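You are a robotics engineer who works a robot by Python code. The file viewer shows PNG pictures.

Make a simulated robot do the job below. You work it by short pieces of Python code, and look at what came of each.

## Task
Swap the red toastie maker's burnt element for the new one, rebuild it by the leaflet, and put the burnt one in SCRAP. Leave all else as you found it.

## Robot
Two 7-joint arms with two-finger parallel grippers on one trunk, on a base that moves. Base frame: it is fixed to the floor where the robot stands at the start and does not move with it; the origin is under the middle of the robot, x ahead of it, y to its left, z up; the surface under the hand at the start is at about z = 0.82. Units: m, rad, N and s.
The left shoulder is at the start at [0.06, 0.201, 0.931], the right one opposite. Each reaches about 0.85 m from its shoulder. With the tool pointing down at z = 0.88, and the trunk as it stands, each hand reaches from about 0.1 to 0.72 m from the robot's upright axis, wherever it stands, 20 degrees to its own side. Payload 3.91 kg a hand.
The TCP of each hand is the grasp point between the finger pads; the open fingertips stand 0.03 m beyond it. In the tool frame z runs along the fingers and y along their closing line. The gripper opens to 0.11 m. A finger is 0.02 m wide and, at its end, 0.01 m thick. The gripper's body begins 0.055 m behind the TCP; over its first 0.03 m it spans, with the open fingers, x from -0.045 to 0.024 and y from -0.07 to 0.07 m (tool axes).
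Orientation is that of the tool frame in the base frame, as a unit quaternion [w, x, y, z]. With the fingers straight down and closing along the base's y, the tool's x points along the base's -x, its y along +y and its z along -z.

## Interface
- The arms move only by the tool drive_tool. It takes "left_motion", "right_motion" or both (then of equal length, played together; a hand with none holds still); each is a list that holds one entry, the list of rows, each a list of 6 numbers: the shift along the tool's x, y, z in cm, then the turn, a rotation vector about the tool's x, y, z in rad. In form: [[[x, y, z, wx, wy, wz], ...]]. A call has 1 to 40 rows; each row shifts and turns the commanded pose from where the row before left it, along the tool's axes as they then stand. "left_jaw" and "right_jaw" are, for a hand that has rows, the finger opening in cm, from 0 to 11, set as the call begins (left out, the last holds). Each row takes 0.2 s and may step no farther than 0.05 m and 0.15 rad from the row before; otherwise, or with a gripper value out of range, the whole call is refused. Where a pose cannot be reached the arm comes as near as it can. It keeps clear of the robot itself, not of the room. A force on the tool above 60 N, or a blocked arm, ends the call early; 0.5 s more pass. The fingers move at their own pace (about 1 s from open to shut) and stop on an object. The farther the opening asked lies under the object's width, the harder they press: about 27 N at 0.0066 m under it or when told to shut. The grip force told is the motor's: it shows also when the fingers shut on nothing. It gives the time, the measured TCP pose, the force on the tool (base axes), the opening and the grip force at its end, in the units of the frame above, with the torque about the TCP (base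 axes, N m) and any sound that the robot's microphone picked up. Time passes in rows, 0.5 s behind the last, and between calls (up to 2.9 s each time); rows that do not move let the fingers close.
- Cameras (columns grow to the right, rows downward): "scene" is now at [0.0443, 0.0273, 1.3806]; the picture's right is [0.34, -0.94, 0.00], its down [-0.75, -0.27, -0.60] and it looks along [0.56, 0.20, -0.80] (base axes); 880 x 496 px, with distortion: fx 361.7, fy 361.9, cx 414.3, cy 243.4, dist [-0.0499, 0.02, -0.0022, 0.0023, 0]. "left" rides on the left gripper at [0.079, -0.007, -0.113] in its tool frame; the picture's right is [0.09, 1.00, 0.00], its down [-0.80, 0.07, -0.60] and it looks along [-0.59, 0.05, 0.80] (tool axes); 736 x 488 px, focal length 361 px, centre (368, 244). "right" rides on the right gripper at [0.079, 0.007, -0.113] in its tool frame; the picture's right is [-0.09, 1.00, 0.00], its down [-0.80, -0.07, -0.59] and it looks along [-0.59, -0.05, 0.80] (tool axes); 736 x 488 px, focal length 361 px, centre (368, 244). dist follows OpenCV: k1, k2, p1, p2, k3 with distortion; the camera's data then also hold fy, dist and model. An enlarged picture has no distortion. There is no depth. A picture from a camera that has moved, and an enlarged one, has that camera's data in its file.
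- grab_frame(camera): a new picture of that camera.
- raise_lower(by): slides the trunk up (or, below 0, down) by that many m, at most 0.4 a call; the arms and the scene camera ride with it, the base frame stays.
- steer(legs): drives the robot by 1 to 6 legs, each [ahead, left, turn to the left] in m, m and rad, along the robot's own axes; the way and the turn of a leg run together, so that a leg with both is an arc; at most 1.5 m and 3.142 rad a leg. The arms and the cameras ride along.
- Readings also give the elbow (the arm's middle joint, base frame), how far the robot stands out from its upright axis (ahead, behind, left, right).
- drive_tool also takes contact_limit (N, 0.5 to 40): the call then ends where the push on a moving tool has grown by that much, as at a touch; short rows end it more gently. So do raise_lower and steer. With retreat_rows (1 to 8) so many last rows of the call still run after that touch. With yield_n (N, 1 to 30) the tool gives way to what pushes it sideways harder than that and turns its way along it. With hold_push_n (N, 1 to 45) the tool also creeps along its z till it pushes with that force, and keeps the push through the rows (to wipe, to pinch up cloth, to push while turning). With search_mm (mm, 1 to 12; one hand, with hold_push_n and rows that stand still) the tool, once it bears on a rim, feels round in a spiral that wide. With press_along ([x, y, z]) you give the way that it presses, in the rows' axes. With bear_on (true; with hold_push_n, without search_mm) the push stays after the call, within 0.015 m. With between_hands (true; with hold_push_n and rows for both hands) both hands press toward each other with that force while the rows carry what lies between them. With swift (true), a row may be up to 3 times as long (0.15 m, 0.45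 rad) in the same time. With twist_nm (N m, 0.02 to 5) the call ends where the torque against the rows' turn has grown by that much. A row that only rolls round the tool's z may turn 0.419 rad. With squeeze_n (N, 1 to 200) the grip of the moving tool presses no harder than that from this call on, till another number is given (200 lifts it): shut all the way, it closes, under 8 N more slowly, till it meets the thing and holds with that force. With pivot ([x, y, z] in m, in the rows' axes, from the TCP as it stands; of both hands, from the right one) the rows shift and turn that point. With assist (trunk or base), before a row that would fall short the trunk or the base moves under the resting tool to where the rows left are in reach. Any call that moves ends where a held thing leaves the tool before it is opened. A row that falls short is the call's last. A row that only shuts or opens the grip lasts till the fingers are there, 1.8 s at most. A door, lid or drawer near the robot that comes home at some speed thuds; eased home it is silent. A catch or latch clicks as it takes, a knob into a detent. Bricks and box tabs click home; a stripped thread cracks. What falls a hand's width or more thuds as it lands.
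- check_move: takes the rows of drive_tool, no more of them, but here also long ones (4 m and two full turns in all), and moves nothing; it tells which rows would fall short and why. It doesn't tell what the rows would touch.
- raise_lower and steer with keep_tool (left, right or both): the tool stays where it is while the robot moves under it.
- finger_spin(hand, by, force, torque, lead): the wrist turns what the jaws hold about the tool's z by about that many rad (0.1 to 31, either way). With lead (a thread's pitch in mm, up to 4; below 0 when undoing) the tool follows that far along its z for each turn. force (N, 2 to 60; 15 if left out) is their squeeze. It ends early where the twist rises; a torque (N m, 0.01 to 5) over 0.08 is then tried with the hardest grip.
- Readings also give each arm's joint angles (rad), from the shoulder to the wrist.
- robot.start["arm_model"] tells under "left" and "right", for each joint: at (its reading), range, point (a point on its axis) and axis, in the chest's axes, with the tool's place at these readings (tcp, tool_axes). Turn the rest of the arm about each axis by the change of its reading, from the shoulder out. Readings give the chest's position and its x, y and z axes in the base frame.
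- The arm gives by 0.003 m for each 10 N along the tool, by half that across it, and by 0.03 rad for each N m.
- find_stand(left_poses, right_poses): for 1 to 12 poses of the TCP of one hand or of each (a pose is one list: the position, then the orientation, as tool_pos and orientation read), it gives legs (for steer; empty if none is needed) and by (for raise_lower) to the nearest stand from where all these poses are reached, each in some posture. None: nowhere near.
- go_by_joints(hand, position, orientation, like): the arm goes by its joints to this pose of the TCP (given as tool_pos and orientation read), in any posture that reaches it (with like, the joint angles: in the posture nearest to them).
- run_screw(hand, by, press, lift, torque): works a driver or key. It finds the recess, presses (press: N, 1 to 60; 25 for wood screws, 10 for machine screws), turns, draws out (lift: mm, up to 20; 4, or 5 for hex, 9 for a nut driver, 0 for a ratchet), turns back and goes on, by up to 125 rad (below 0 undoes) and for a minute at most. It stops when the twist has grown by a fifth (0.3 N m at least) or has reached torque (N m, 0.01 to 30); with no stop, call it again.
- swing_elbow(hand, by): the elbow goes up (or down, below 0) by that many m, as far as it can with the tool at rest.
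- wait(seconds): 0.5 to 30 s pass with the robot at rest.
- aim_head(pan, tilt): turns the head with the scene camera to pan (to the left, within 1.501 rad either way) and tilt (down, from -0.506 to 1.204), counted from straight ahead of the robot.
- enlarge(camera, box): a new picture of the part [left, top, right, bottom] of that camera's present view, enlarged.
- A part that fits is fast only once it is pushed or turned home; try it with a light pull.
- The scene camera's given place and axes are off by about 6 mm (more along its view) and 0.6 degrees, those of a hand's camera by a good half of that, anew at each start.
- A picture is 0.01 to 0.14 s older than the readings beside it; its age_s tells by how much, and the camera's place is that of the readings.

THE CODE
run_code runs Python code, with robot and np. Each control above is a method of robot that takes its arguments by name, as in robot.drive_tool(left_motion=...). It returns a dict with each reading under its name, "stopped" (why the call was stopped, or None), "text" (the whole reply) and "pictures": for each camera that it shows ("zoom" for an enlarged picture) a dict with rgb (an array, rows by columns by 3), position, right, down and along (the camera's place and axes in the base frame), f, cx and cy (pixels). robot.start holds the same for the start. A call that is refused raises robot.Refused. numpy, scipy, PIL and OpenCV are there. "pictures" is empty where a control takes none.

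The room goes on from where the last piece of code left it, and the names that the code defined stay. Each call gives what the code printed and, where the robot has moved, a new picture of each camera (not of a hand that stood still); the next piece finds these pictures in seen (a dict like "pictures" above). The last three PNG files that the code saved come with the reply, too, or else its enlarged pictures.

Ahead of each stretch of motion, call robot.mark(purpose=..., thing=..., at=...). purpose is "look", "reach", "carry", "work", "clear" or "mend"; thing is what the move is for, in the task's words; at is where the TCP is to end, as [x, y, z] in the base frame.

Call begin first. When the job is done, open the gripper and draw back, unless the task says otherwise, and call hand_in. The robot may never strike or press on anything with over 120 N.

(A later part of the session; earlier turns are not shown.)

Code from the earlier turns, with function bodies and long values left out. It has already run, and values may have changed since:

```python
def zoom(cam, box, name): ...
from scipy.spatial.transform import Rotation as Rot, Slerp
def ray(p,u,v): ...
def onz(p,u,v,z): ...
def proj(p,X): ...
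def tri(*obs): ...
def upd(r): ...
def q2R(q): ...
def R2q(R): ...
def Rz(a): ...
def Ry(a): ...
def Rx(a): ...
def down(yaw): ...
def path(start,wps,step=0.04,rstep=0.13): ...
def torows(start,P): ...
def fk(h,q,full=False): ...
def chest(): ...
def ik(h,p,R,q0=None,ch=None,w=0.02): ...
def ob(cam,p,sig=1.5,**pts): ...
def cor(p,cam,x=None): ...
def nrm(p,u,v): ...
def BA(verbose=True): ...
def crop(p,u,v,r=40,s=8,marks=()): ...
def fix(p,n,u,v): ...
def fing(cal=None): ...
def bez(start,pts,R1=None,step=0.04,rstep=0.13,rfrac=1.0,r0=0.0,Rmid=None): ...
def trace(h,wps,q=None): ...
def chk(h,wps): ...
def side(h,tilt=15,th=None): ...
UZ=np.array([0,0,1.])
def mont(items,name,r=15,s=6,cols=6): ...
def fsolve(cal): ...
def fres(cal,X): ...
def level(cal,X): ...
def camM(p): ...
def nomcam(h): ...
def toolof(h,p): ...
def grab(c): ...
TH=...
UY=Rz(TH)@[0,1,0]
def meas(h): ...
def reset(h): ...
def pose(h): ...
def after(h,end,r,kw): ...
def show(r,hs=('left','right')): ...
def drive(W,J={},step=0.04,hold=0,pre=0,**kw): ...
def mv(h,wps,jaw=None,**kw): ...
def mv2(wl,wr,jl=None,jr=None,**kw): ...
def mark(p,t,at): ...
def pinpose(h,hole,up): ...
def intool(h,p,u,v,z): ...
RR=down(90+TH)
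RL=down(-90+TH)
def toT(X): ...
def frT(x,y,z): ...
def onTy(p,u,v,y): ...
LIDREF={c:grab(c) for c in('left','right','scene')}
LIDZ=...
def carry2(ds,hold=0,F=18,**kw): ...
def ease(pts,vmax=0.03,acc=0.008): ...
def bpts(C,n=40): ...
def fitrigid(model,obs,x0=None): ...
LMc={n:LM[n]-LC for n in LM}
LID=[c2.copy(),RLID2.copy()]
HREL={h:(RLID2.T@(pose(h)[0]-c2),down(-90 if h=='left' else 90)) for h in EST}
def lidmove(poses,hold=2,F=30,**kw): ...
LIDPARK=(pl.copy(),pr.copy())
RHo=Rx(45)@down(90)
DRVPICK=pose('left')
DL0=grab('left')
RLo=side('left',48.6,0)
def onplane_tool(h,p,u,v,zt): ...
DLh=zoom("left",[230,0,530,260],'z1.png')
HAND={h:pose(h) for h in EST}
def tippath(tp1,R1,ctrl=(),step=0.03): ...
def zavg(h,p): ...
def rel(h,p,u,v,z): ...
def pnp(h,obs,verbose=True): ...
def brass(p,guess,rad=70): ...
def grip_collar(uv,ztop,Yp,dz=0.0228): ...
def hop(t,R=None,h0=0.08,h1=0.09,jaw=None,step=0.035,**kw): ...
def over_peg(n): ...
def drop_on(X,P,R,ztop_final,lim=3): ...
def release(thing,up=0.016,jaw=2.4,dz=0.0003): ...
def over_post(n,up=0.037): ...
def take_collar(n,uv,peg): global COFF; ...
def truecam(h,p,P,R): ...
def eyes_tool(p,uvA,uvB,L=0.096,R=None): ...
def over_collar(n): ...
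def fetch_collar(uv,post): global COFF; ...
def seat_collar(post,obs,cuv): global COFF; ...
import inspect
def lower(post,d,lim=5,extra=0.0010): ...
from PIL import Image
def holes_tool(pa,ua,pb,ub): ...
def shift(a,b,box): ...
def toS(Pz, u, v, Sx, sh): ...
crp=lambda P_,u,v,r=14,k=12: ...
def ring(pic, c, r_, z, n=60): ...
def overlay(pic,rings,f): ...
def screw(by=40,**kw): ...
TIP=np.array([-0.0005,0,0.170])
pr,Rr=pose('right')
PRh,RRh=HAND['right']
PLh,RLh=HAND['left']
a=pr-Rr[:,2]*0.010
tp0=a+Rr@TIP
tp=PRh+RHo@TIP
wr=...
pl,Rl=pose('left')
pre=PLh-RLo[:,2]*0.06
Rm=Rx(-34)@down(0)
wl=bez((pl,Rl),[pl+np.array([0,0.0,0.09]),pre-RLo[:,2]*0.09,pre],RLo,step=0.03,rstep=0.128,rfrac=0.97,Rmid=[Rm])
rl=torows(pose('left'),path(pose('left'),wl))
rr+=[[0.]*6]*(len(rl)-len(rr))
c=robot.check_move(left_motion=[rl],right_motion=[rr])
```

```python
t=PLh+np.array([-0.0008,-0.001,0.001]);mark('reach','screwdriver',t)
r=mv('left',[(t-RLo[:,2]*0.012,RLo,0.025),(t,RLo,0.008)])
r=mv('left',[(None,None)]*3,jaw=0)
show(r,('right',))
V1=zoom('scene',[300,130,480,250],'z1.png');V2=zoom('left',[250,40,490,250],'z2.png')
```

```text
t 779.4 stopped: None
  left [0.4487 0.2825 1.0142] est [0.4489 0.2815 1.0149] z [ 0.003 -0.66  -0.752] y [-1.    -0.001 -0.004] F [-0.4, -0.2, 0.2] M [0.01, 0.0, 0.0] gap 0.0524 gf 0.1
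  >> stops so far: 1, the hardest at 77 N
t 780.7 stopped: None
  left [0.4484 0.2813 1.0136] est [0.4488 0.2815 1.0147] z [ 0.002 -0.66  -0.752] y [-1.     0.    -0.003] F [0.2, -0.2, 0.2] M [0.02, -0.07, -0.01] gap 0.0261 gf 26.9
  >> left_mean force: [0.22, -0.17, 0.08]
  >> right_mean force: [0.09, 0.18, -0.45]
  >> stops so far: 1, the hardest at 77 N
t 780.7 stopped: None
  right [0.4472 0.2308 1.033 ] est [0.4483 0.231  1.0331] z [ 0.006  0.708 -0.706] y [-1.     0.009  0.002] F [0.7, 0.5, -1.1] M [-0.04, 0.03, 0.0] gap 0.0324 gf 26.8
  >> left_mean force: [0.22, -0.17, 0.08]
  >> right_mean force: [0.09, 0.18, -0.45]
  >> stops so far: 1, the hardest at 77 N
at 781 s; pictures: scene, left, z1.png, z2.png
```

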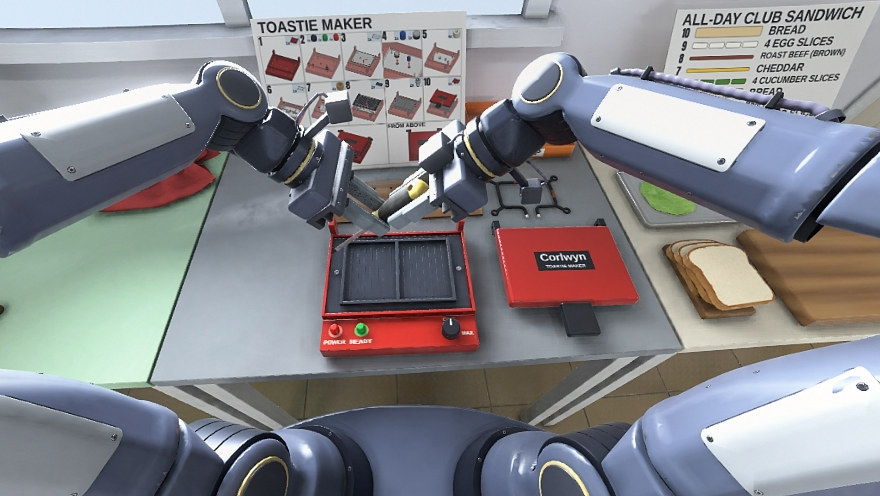

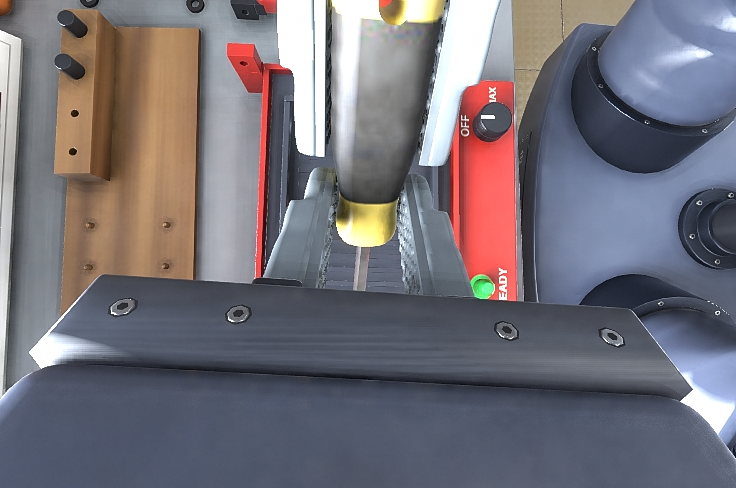

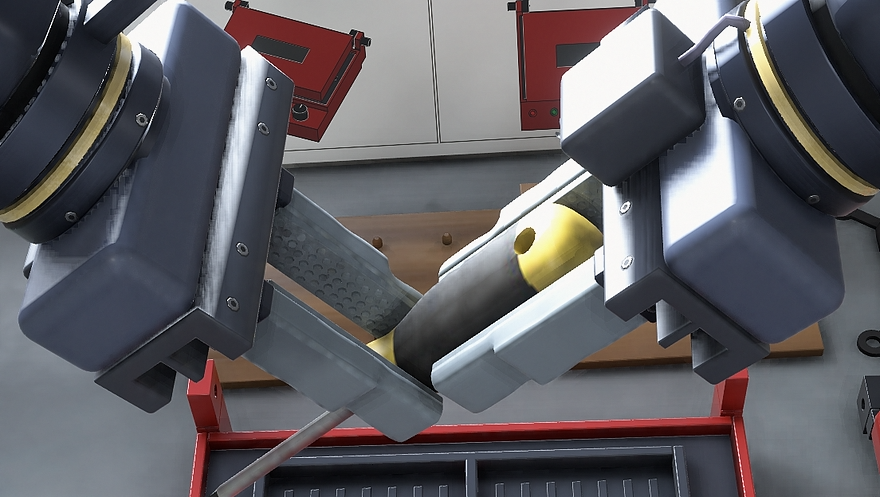

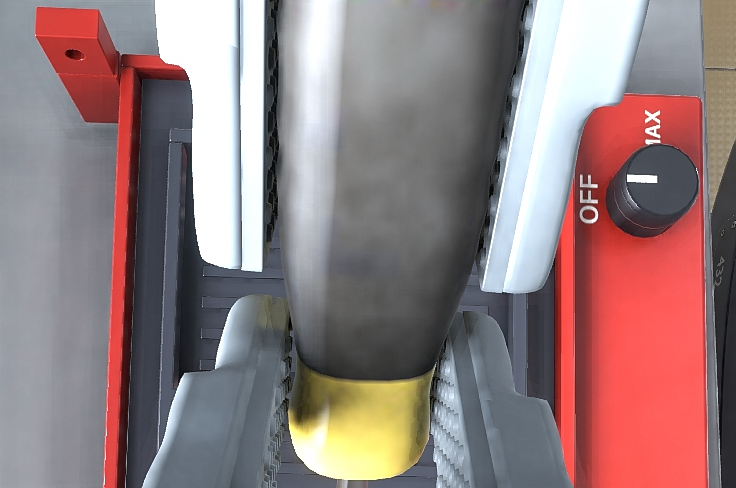

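```python
pr,Rr=pose('right');mark('clear','screwdriver',pr-Rr[:,2]*0.085)
r=mv('right',[(None,None),(None,None),(pr-Rr[:,2]*0.085,Rr,0.022)],jaw=5.4)
assert r['left_finger_gap']>0.024
pr,Rr=pose('right');pl,Rl=pose('left')
tr=LIDPARK['right'][0]+np.array([0,-0.016,0.06]) if isinstance(LIDPARK,dict) else None
print(tr)
wr=bez((pr,Rr),[pr+np.array([0,-0.1,0.0]),tr+UZ*0.1,tr],RR,step=0.03)
tl=DRVPICK[0]+UZ*0.012;RDp=down(20.4)
wl=bez((pl,Rl),[pl+np.array([0,0.12,0.03]),tl+UZ*0.13,tl],RDp,step=0.025,rstep=0.1,rfrac=0.85)
DT_=Rl.T@(PRh+RHo@TIP-pl);DB_=Rl.T@(PRh-RHo[:,2]*0.04-pl)
for a,b,_ in wl[::2]:print(a.round(3),(a+b@DT_).round(3),(a+b@DB_).round(3))
print(len(wl),len(wr),(DRVPICK[0]+RDp@DT_).round(4))
```

```text
t 783.2 stopped: None
  right [0.4479 0.1708 1.0929] est [0.448  0.1709 1.0931] z [-0.001  0.709 -0.705] y [-1.     0.003  0.004] F [-0.8, -0.4, 0.6] M [0.01, -0.03, -0.02] gap 0.0546 gf 0.1
  >> stops so far: 1, the hardest at 77 N
None
Traceback (most recent call last):
  File "code184", line 7, in <module>
    wr=bez((pr,Rr),[pr+np.array([0,-0.1,0.0]),tr+UZ*0.1,tr],RR,step=0.03)
                                              ~~^~~~~~~
TypeError: unsupported operand type(s) for +: 'NoneType' and 'float'
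at 783 s; pictures: scene, right
```

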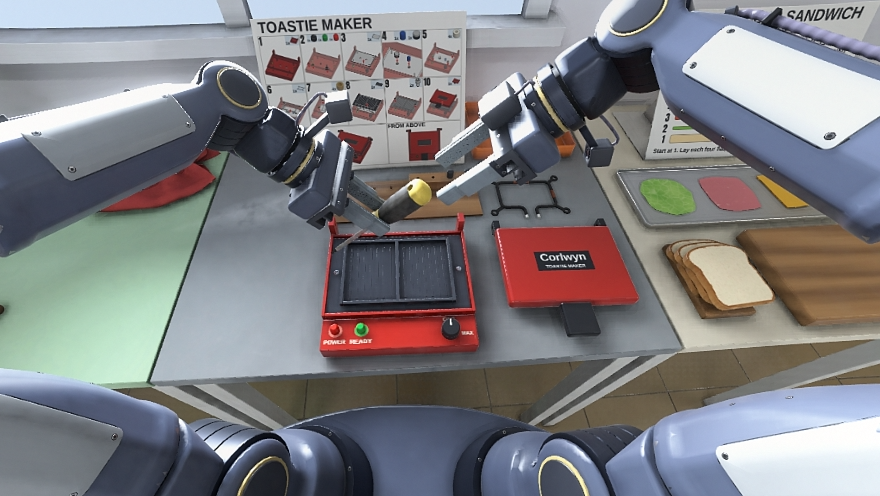

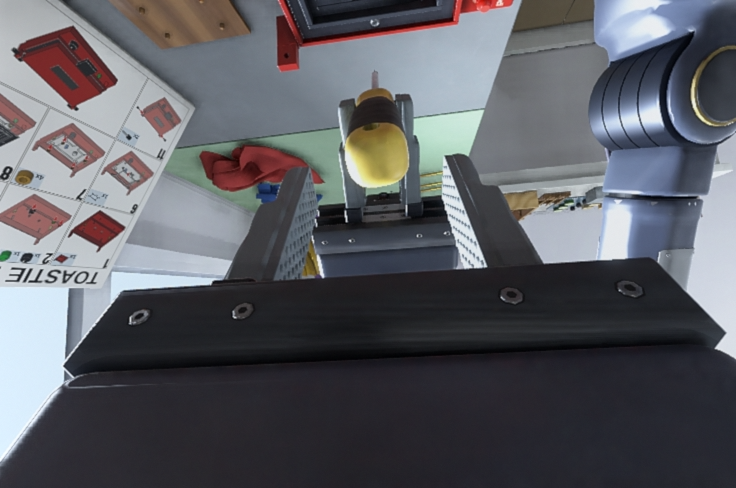

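```python
pr,Rr=pose('right');pl,Rl=pose('left')
tr=LIDPARK[1]+np.array([0,-0.018,0.06])
wr=bez((pr,Rr),[pr+np.array([0,-0.1,0.0]),tr+UZ*0.1,tr],RR,step=0.03)
tl=DRVPICK[0]+UZ*0.012;RDp=down(20.4)
wl=bez((pl,Rl),[pl+np.array([0,0.12,0.03]),tl+UZ*0.13,tl],RDp,step=0.025,rstep=0.1,rfrac=0.85)
DT_=Rl.T@(PRh+RHo@TIP-pl);DB_=Rl.T@(PRh-RHo[:,2]*0.04-pl)
for a,b,_ in wl[::2]:print(a.round(3),(a+b@DT_).round(3),(a+b@DB_).round(3))
print(len(wl),len(wr),(DRVPICK[0]+RDp@DT_).round(4),(DRVPICK[0]+RDp@DB_).round(4))
rl=torows(pose('left'),path(pose('left'),wl));rr=torows(pose('right'),path(pose('right'),wr));n=max(len(rl),len(rr))
print(robot.check_move(left_motion=[rl+[[0.]*6]*(n-len(rl))],right_motion=[rr+[[0.]*6]*(n-len(rr))])['text'])
```

```text
[0.448 0.303 1.019] [0.458 0.377 0.921] [0.441 0.222 1.063]
[0.444 0.346 1.023] [0.472 0.425 0.933] [0.422 0.265 1.059]
[0.437 0.389 1.021] [0.483 0.47  0.941] [0.4   0.31  1.048]
[0.428 0.431 1.014] [0.491 0.51  0.943] [0.377 0.357 1.031]
[0.418 0.471 0.999] [0.497 0.544 0.94 ] [0.355 0.405 1.007]
[0.408 0.507 0.978] [0.501 0.571 0.929] [0.335 0.452 0.976]
[0.398 0.538 0.948] [0.504 0.589 0.911] [0.318 0.495 0.937]
[0.392 0.557 0.91 ] [0.504 0.599 0.88 ] [0.308 0.525 0.893]
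[0.389 0.564 0.867] [0.502 0.605 0.837] [0.305 0.532 0.85 ]
17 14 [0.5017 0.6051 0.8253] [0.3052 0.532  0.8382]
every row is in reach
at 783 s; pictures: scene
```

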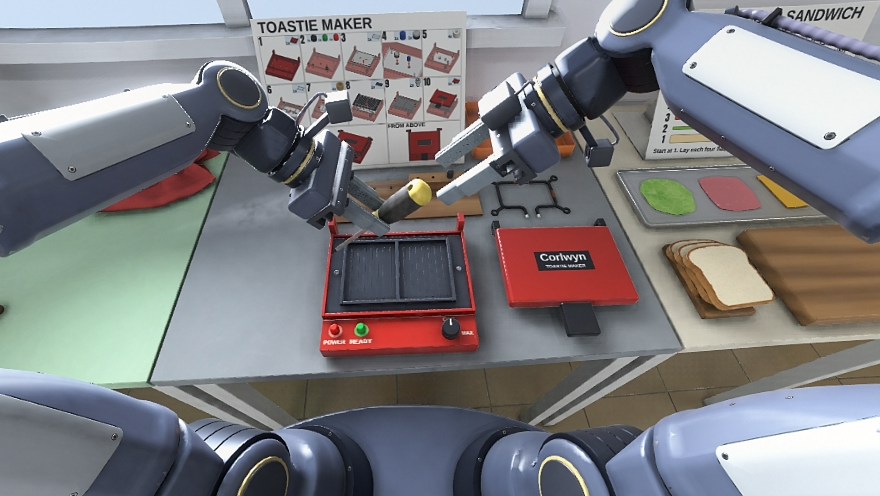

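```python
mark('carry','screwdriver',DRVPICK[0])
r=mv2(wl,wr,jr=8.5)
r=mv('left',[(DRVPICK[0]-UZ*0.003,RDp,0.003)],contact_limit=3)
V1=zoom('scene',[130,220,310,350],'z1.png')
```

```text
t 787.1 stopped: None
  left [0.387  0.5632 0.8657] est [0.3891 0.5638 0.8667] z [-0.001  0.002 -1.   ] y [-0.35   0.937  0.002] F [-0.1, -0.9, -0.7] M [0.02, 0.03, 0.0] gap 0.0259 gf 27.0
  right [ 0.4785 -0.1758  0.9323] est [ 0.4782 -0.1764  0.9322] z [ 0.    -0.001 -1.   ] y [-0.999 -0.038 -0.   ] F [0.2, -0.2, -0.8] M [-0.02, -0.02, -0.01] gap 0.0852 gf 0.0
  >> stops so far: 1, the hardest at 77 N
t 788.8 stopped: stopped in row 5 (left hand): the force on the tool changed by as much as was asked; the commanded pose now lies on the row's line, as far along as the tool got
  left [0.388  0.5633 0.8551] est [0.388  0.5633 0.8551] z [-0.002  0.002 -1.   ] y [-0.35   0.937  0.003] F [-0.1, -0.7, -0.3] M [-0.02, 0.03, 0.01] gap 0.0259 gf 27.4
  >> stops so far: 1, the hardest at 77 N
  >> stopped in row 5 (left hand): the force on the tool changed by as much as was asked; the commanded pose now lies on the row's line, as far along as the tool got
at 789 s; pictures: scene, right, left, z1.png
```

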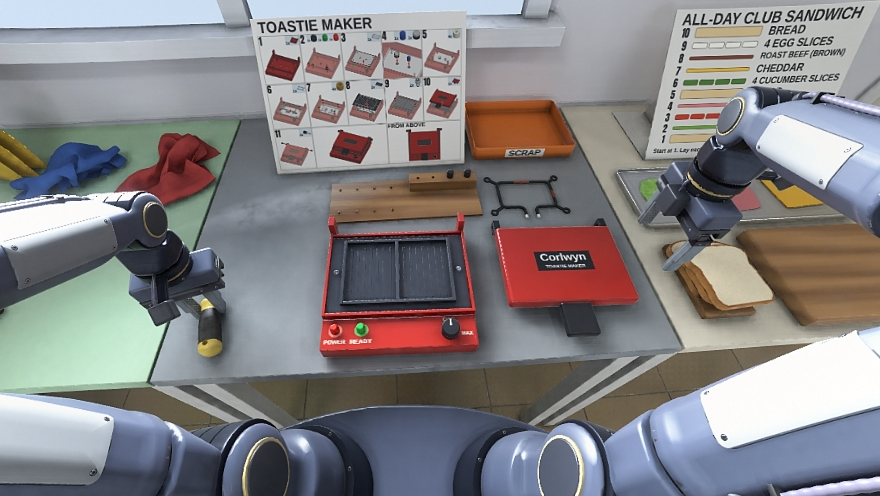

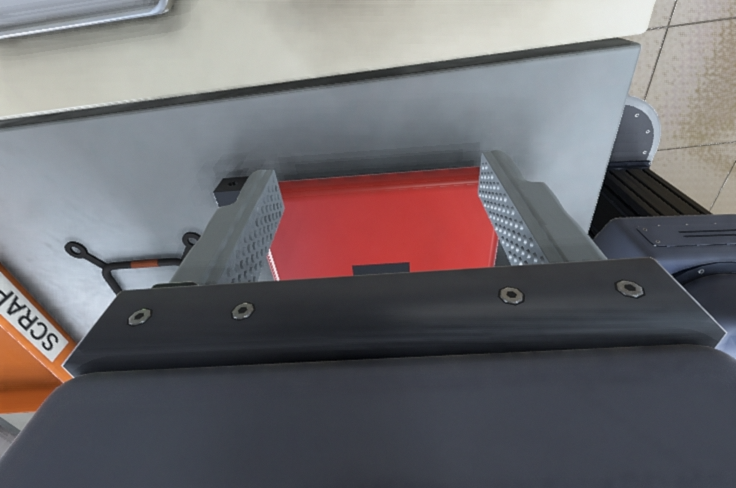

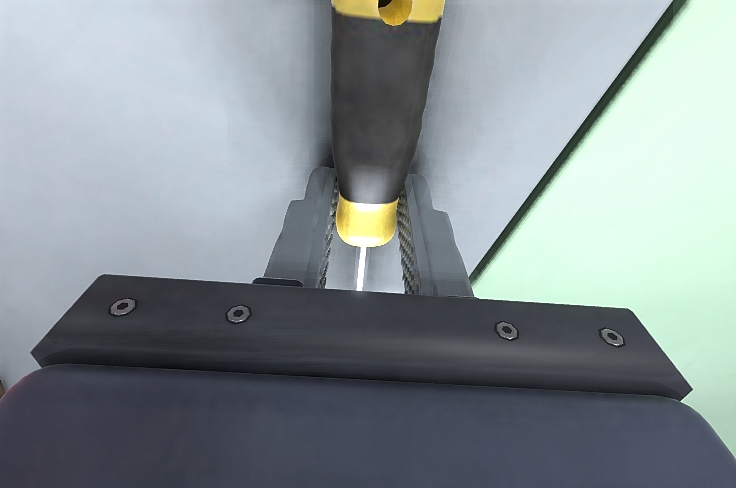

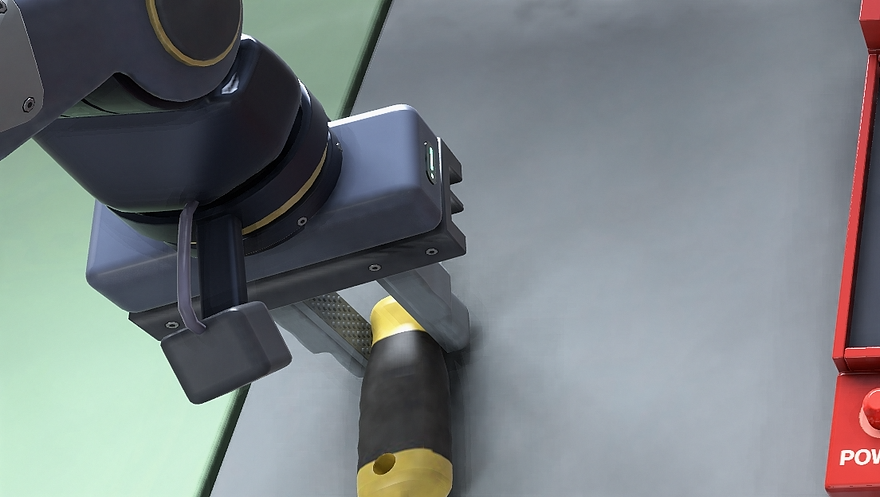

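```python
release('screwdriver',up=0.035,jaw=5.2,dz=0)
V1=zoom('scene',[130,220,310,370],'z1.png')
N1n=zoom('scene',[480,210,650,340],'z2.png');N2n=zoom('right',[190,150,310,230],'z3.png')
```

```text
t 791.0 stopped: None
  left [0.3896 0.5646 0.8897] est [0.3888 0.5639 0.8899] z [-0.002  0.002 -1.   ] y [-0.35   0.937  0.003] F [0.3, 0.0, -0.1] M [-0.03, 0.0, -0.01] gap 0.052 gf 0.1
  >> stops so far: 1, the hardest at 77 N
at 791 s; pictures: scene, left, z1.png, z2.png, z3.png
```

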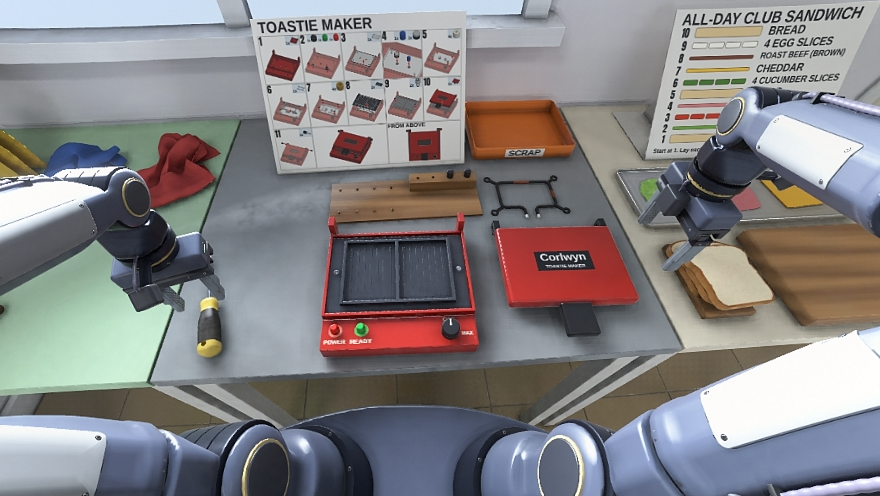

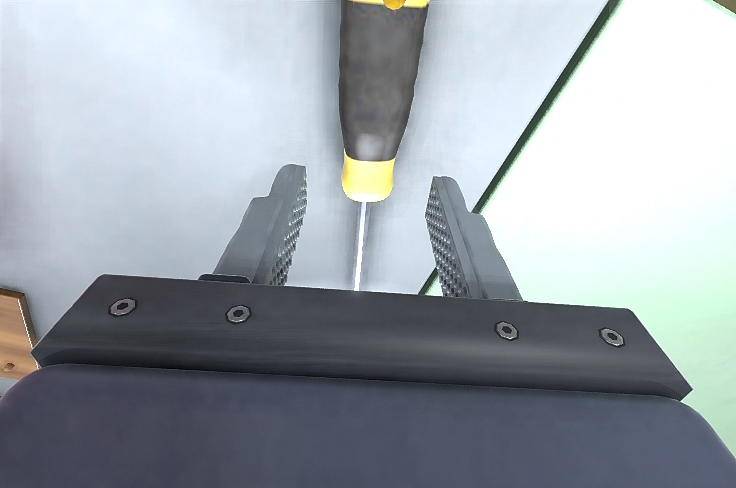

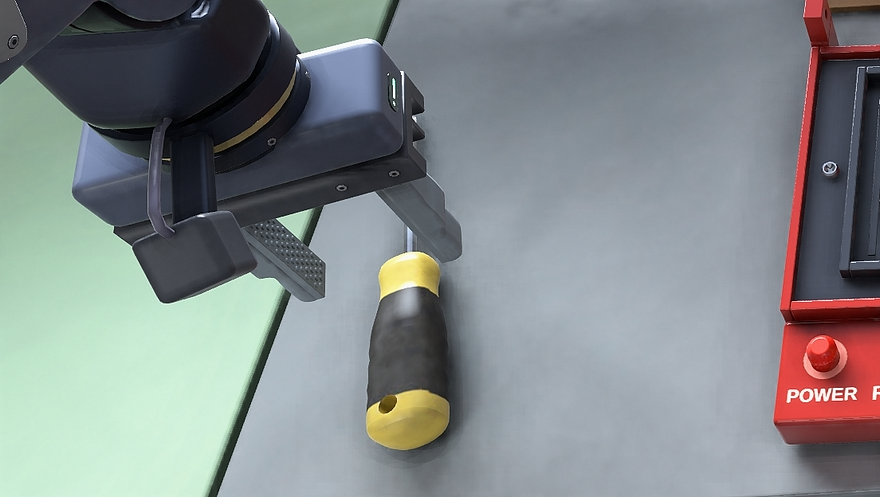

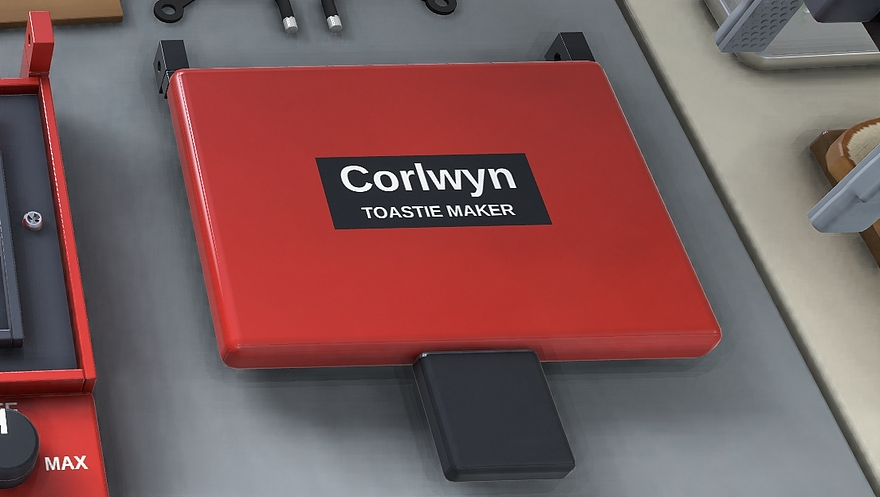

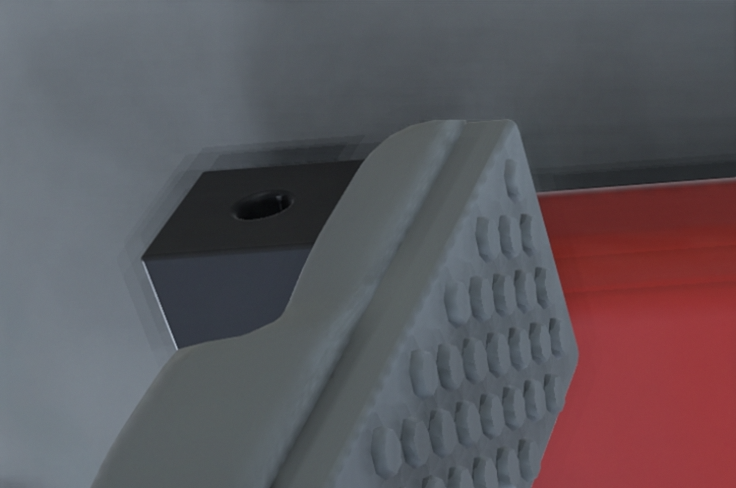

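```python
cs=cor(N1n,'scene');cr=cor(N2n,'right')
obs=[(cs,'BL',315,158),(cs,'BR',526,153),(cs,'FR',552,224),(cs,'FL',334,229),(cs,'kb',159,40),(cs,'kib',184,40),(cs,'rb',583,32),(cs,'rib',560,33),(cr,'rb',141,261),(cr,'rbb',203,172),(cr,'rh',263,206)]
c,Rl=fitrigid(LMc,obs,x0=np.r_[0.476,-0.04,0.842,0,0,0.04]);print(c,np.degrees(Rot.from_matrix(Rl).as_rotvec()))
im=lambda p_:p_['rgb']
print(LIDREF.keys() if isinstance(LIDREF,dict) else type(LIDREF), type(LIDZ))
Image.fromarray(np.vstack([np.hstack([LIDREF['left']['rgb'],LIDREF['right']['rgb']]),np.hstack([LIDZ['left']['rgb'],LIDZ['right']['rgb']])])).save('z1.png')
```

```text
res mm [ 0.4  0.1 -0.6 -0.2 -0.3 -0.1  0.   0.   0.8  0.3  0.5 -0.   0.  -1.  -0.6 -1.2  0.4 -0.1  0.5 -0.3  0.7 -0. ]
[ 0.477  -0.0391  0.8417] [-0.4991 -0.471   1.7995]
dict_keys(['left', 'right', 'scene']) <class 'dict'>
at 791 s; pictures: z1.png
```

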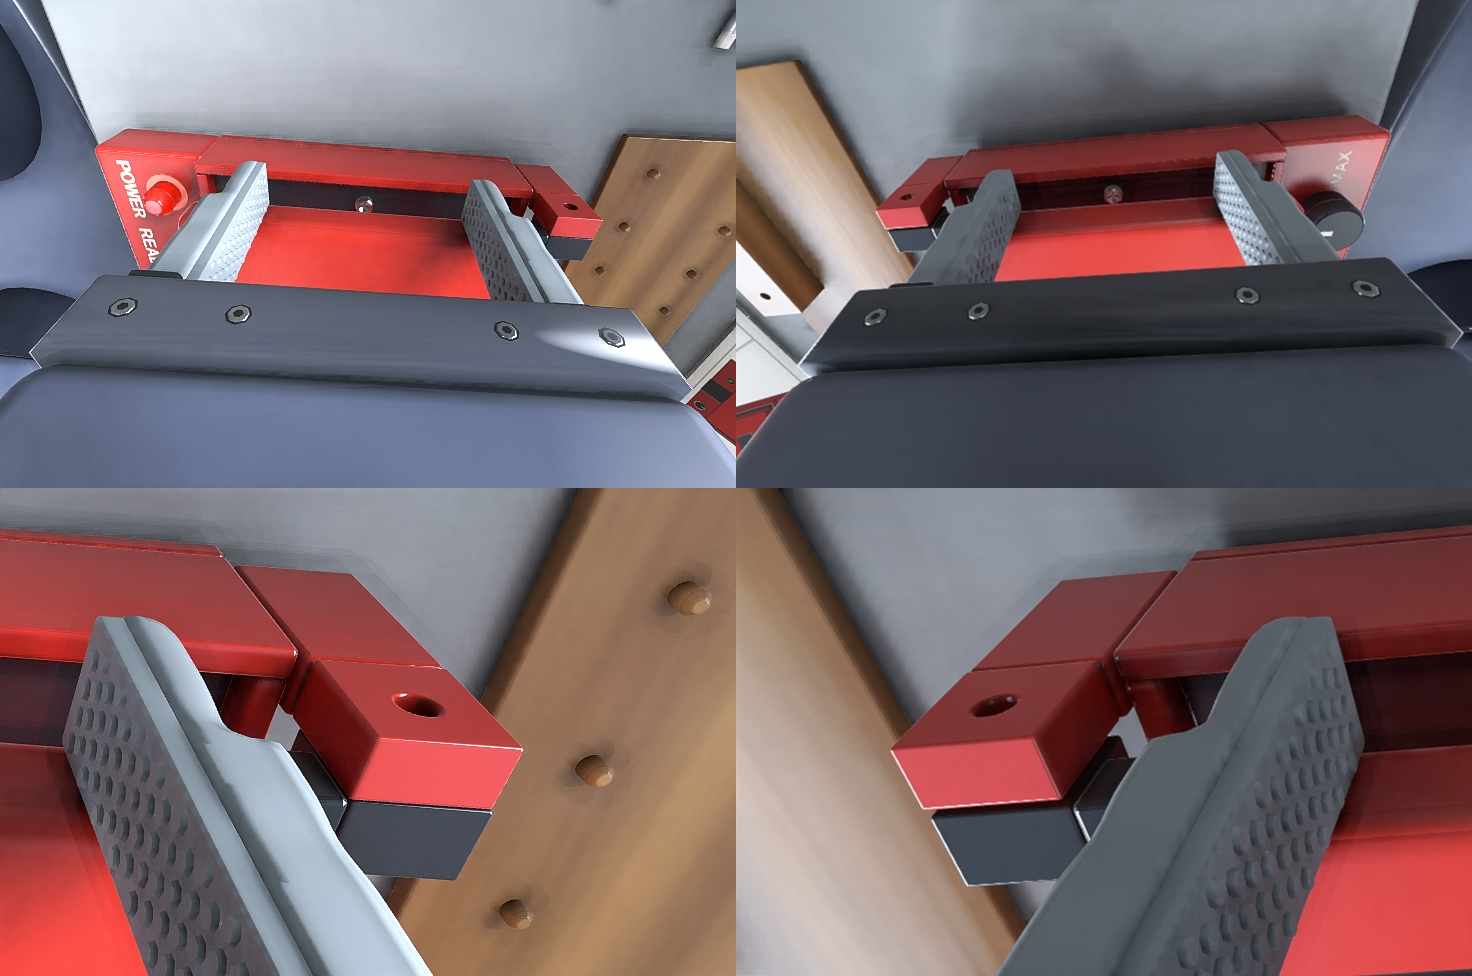

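```python
c=np.array([0.4767,-0.0391,0.8417]);RT=Rz(TH) if abs(TH)>1 else Rz(np.degrees(TH))
print(TH,RT.round(3))
bias=np.array([0,-0.0014,0])
tl=c+RT@np.array([0,0.122,0.0175])+bias;tr=c+RT@np.array([0,-0.122,0.0175])+bias
pl,Rl_=pose('left');pr,Rr_=pose('right')
al=tl+np.array([0,0.004,0.03])
wl=bez((pl,Rl_),[pl+np.array([0,-0.02,0.12]),al+np.array([0,0.02,0.16]),al],RL,step=0.04,r0=0.08,rfrac=0.85)+[(tl,RL,0.012)]
n=len(path(pose('left'),wl))
wr=[(None,None)]*(n-5)+[(tr+np.array([0,-0.004,0.03]),RR,0.025),(tr,RR,0.012)]
for a,b,_ in wl:print(a.round(3),end=' ')
rl=torows(pose('left'),path(pose('left'),wl));rr=torows(pose('right'),path(pose('right'),wr));print(len(rl),len(rr));n=max(len(rl),len(rr))
print(robot.check_move(left_motion=[rl+[[0.]*6]*(n-len(rl))],right_motion=[rr+[[0.]*6]*(n-len(rr))])['text'])
```

```text
2.2337890683089587 [[ 0.999 -0.039  0.   ]
 [ 0.039  0.999  0.   ]
 [ 0.     0.     1.   ]]
[0.39  0.552 0.917] [0.394 0.531 0.937] [0.398 0.505 0.953] [0.403 0.479 0.965] [0.408 0.451 0.974] [0.413 0.422 0.982] [0.418 0.394 0.987] [0.423 0.364 0.991] [0.428 0.335 0.994] [0.434 0.306 0.995] [0.439 0.277 0.994] [0.444 0.247 0.992] [0.45  0.218 0.988] [0.455 0.19  0.981] [0.46  0.162 0.972] [0.464 0.135 0.959] [0.468 0.112 0.941] [0.471 0.094 0.918] [0.472 0.085 0.889] [0.472 0.081 0.859] 22 22
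every row is in reach
at 791 s; pictures: scene
```

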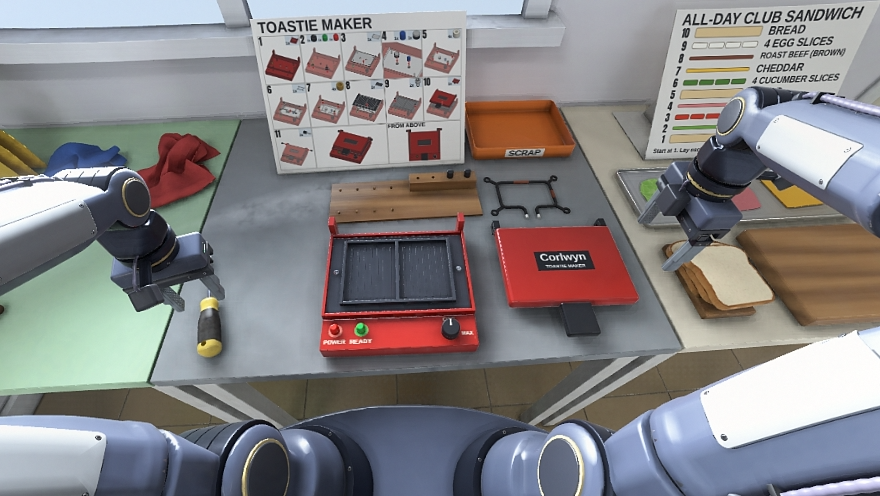

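```python
mark('reach','lid',tl)
r=mv2(wl,wr,jl=8.5,jr=8.5)
N1n=zoom('scene',[460,190,680,340],'z1.png')
```

```text
t 796.3 stopped: None
  left [0.4723 0.0816 0.8614] est [0.4721 0.0815 0.8599] z [-0.001 -0.004 -1.   ] y [ 0.999  0.041 -0.001] F [0.1, -0.1, 0.1] M [-0.05, 0.0, 0.02] gap 0.085 gf 0.1
  right [ 0.481  -0.1628  0.8592] est [ 0.4814 -0.1625  0.8592] z [ 0.001  0.001 -1.   ] y [-0.999 -0.038 -0.001] F [-0.1, 0.3, 0.3] M [0.01, -0.01, -0.03] gap 0.0852 gf 0.1
  >> stops so far: 1, the hardest at 77 N
at 796 s; pictures: scene, right, left, z1.png
```

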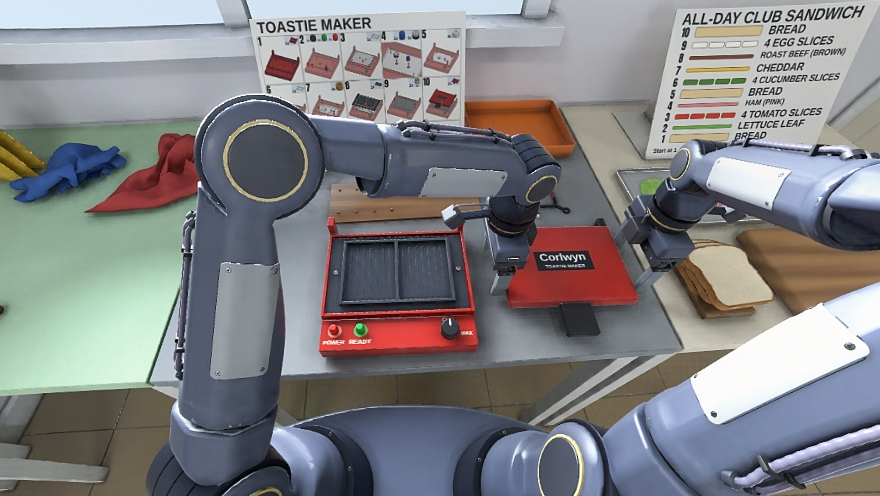

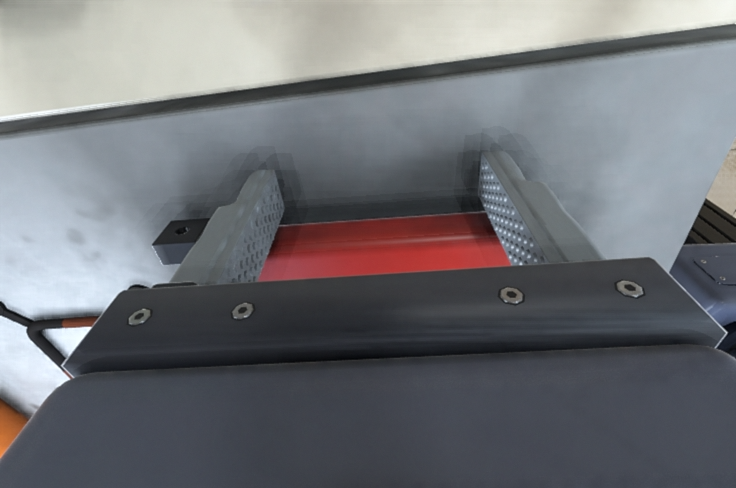

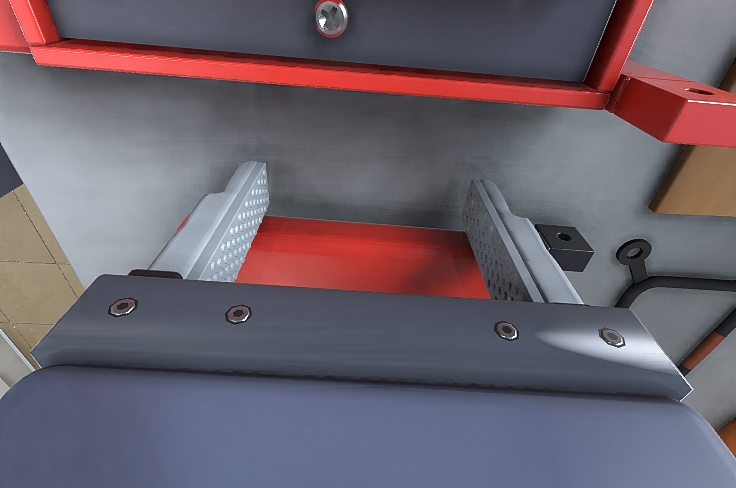

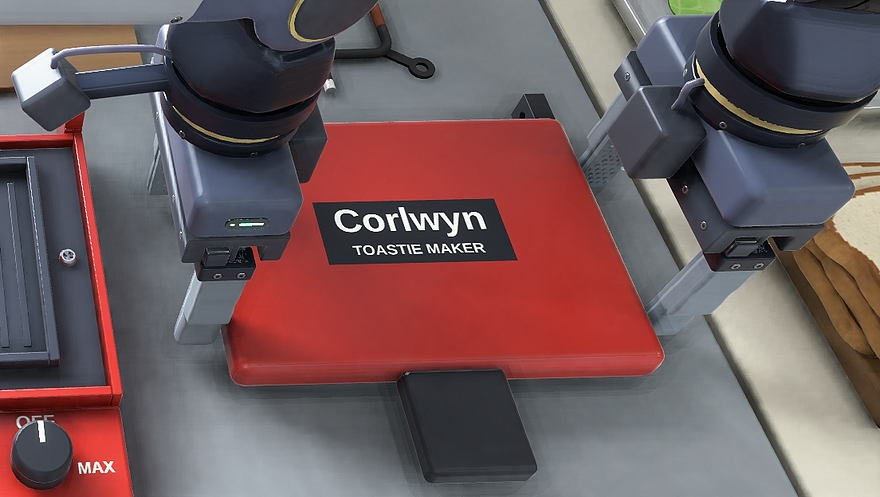

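```python
LID[:]=[c.copy(),RT.copy()]
HREL['left']=(np.array([0,0.118,0.0185]),HREL['left'][1]);HREL['right']=(np.array([0,-0.118,0.0175]),HREL['right'][1])
mark('reach','lid',tl-UY*0.004)
r=mv2([(pose('left')[0]-UY*0.003,RL,0.003)],[(pose('right')[0]+UY*0.003,RR,0.003)])
r=lidmove([(c.copy(),RT)]*3,hold=3)
Z1n=zoom('left',[470,170,640,290],'z1.png');Z2n=zoom('right',[120,160,290,280],'z2.png')
```

```text
t 796.8 stopped: None
  left [0.4714 0.0784 0.8606] est [0.472  0.0785 0.8601] z [-0.    -0.003 -1.   ] y [ 0.999  0.041 -0.   ] F [-0.7, 0.0, 0.0] M [0.0, -0.03, -0.01] gap 0.085 gf 0.1
  right [ 0.481  -0.1593  0.8611] est [ 0.4812 -0.1594  0.8595] z [ 0. -0. -1.] y [-0.999 -0.039 -0.   ] F [-0.4, 0.9, -0.2] M [-0.01, 0.02, -0.04] gap 0.0852 gf 0.2
  >> stops so far: 1, the hardest at 77 N
t 798.3 stopped: None
  left [0.4723 0.0777 0.8613] est [0.4723 0.0777 0.8613] z [-0.003  0.017 -1.   ] y [ 0.999  0.034 -0.003] F [-5.0, 29.4, 6.8] M [0.13, 0.01, -0.3] gap 0.0855 gf 1.2
  right [ 0.4811 -0.1583  0.8612] est [ 0.4811 -0.1583  0.8612] z [ 0.003 -0.018 -1.   ] y [-0.999 -0.032 -0.002] F [1.9, -29.0, 0.9] M [-0.17, 0.0, 0.02] gap 0.0857 gf 0.3
  >> left_mean force: [-4.2, 24.96, 4.75]
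  >> right_mean force: [1.84, -23.99, 0.07]
  >> stops so far: 1, the hardest at 77 N
mid in lid frame [array([0.0002, 0.1169, 0.0196]), array([-0.0002, -0.1193,  0.0195])]
at 798 s; pictures: scene, right, left, z1.png, z2.png
```

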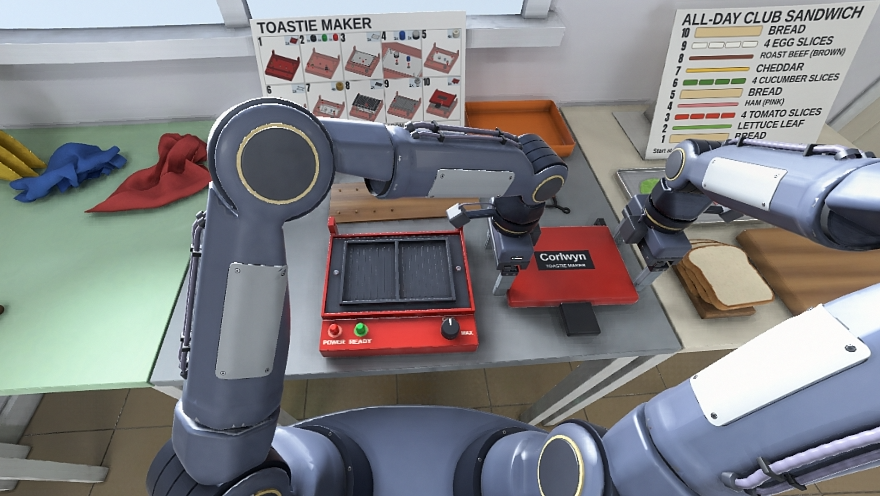

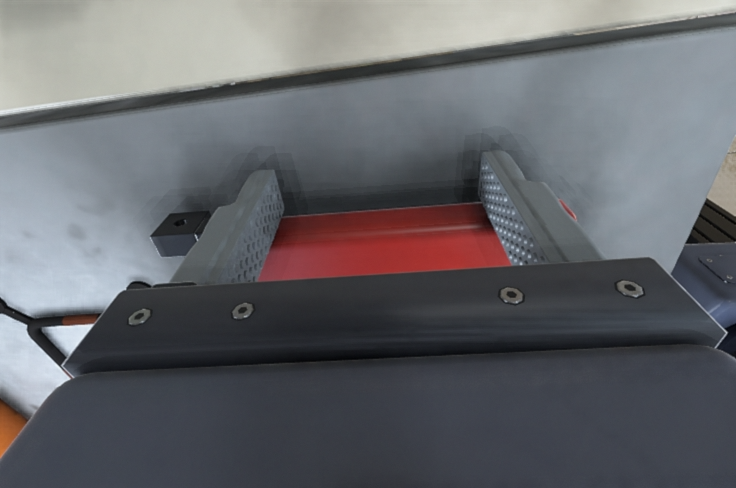

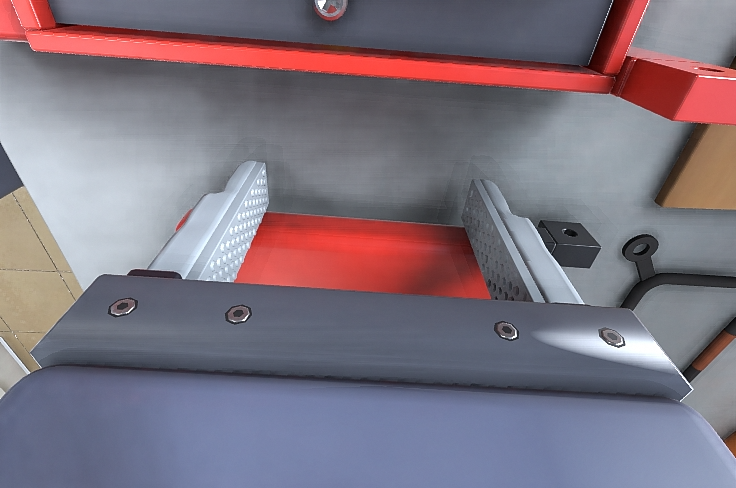

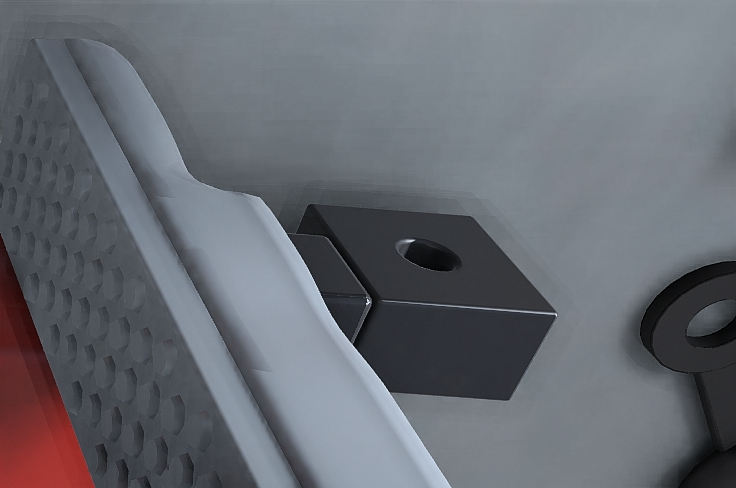

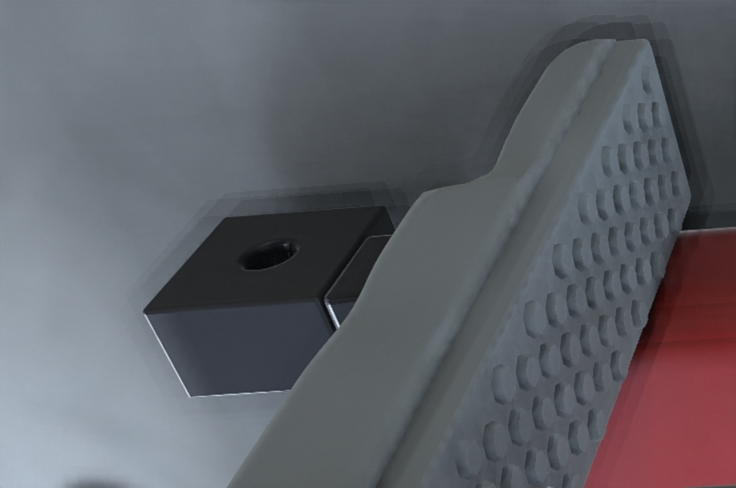

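```python
CS=frT(-0.092,0,0.886);mark('carry','lid',CS+UY*0.118+UZ*0.019)
r=lidmove([(c+UZ*z,RT) for z in (0.002,0.005,0.009,0.013,0.016)],hold=2)
Z3n=zoom('left',[470,170,640,290],'z1.png');Z4n=zoom('right',[120,160,290,280],'z2.png')
```

```text
t 799.9 stopped: None
  left [0.4736 0.0775 0.8727] est [0.4736 0.0775 0.8727] z [-0.003  0.026 -1.   ] y [ 1.     0.03  -0.002] F [-3.0, 30.9, -3.2] M [0.24, -0.05, -0.48] gap 0.0855 gf 1.2
  right [ 0.4813 -0.1581  0.8752] est [ 0.4813 -0.1581  0.8752] z [ 0.002 -0.019 -1.   ] y [-1.    -0.029 -0.001] F [3.8, -30.1, -2.7] M [-0.19, 0.02, -0.08] gap 0.0857 gf 0.9
  >> left_mean force: [-3.61, 30.6, -3.87]
  >> right_mean force: [3.58, -30.45, -2.82]
  >> stops so far: 1, the hardest at 77 N
mid in lid frame [array([0.0014, 0.1166, 0.015 ]), array([-0.    , -0.1191,  0.0175])]
at 800 s; pictures: scene, right, left, z1.png, z2.png
```

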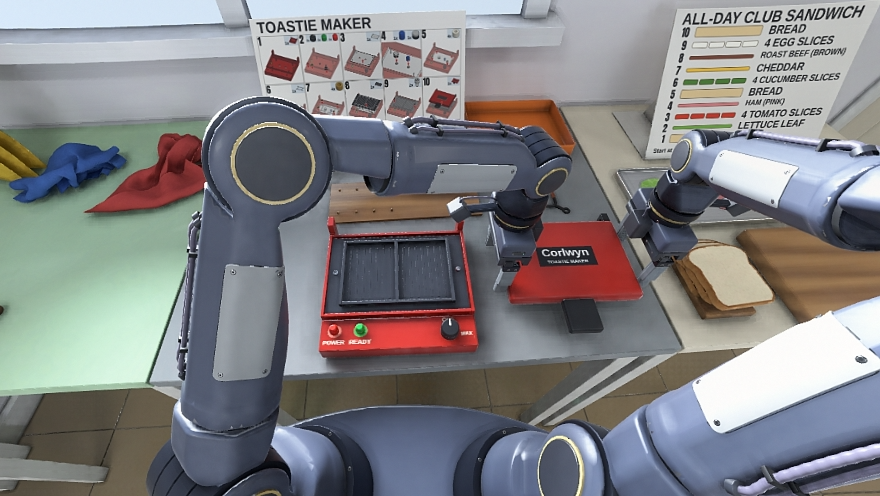

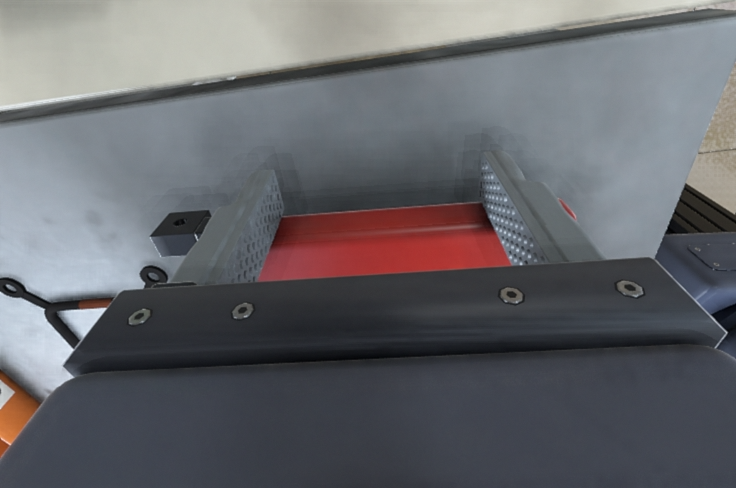

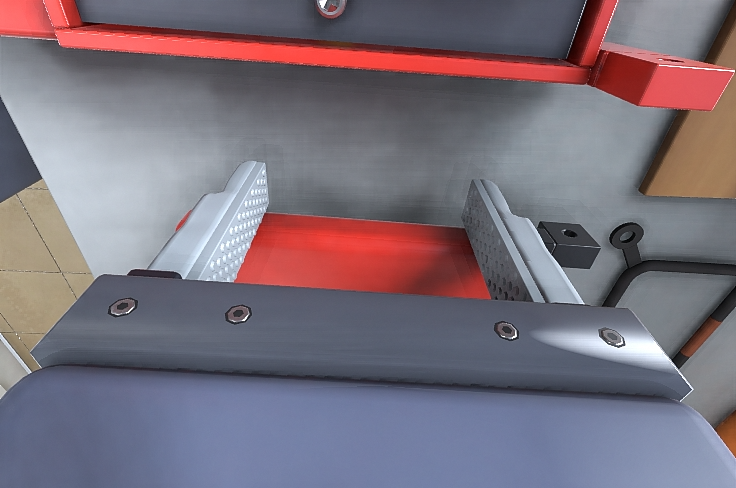

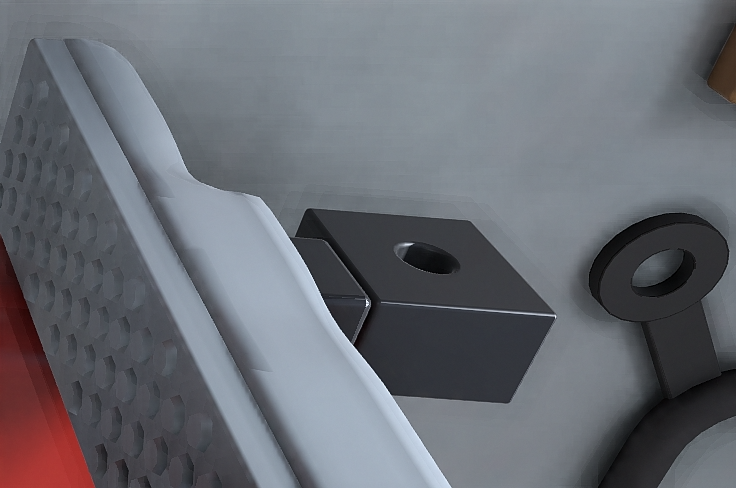

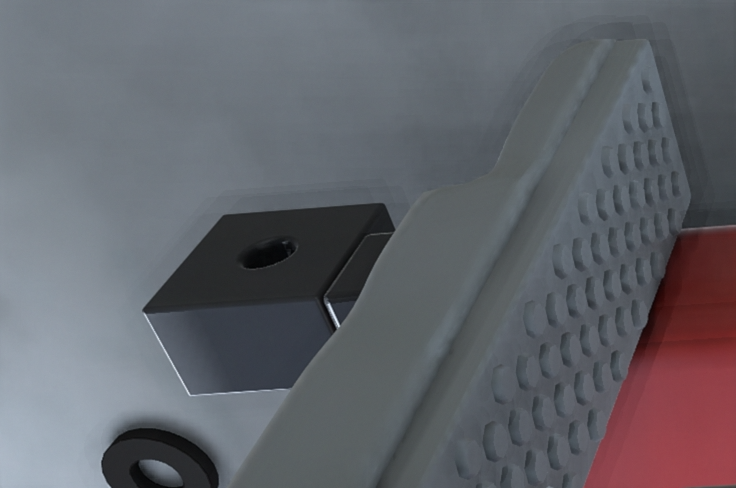

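```python
c0=np.array([0.4774,-0.0391,0.8544]);Ra=RT@Rz(-0.34)@Rx(-0.55)
LID[:]=[c0,Ra]
end=CS+UZ*0.026
C=bpts([c0,c0+UZ*0.045,c0+UZ*0.085+np.array([-0.004,0.0,0]),c0+np.array([-0.015,0.05,0.08]),end+np.array([0.004,-0.12,0.012]),end+np.array([0,-0.01,0.022]),end],200)
pts=ease(C,vmax=0.007,acc=0.002)[1:];print(len(pts))
sl=Slerp([0,1],Rot.from_matrix(np.array([Ra,RT])))
PO=[(q,sl(min(1,(i+1)/12)).as_matrix()) for i,q in enumerate(pts)]
for q in pts[::4]:print(toT(q).round(3),end=' ')
```

```text
53
[-0.074 -0.292  0.856] [-0.075 -0.291  0.88 ] [-0.077 -0.281  0.906] [-0.08  -0.257  0.92 ] [-0.083 -0.23   0.926] [-0.086 -0.202  0.928] [-0.087 -0.174  0.929] [-0.089 -0.146  0.929] [-0.09  -0.118  0.928] [-0.091 -0.09   0.928] [-0.092 -0.062  0.926] [-0.092 -0.035  0.924] [-0.092 -0.007  0.918] [-0.092 -0.     0.912]
at 800 s; pictures: none, as the robot has not moved
```

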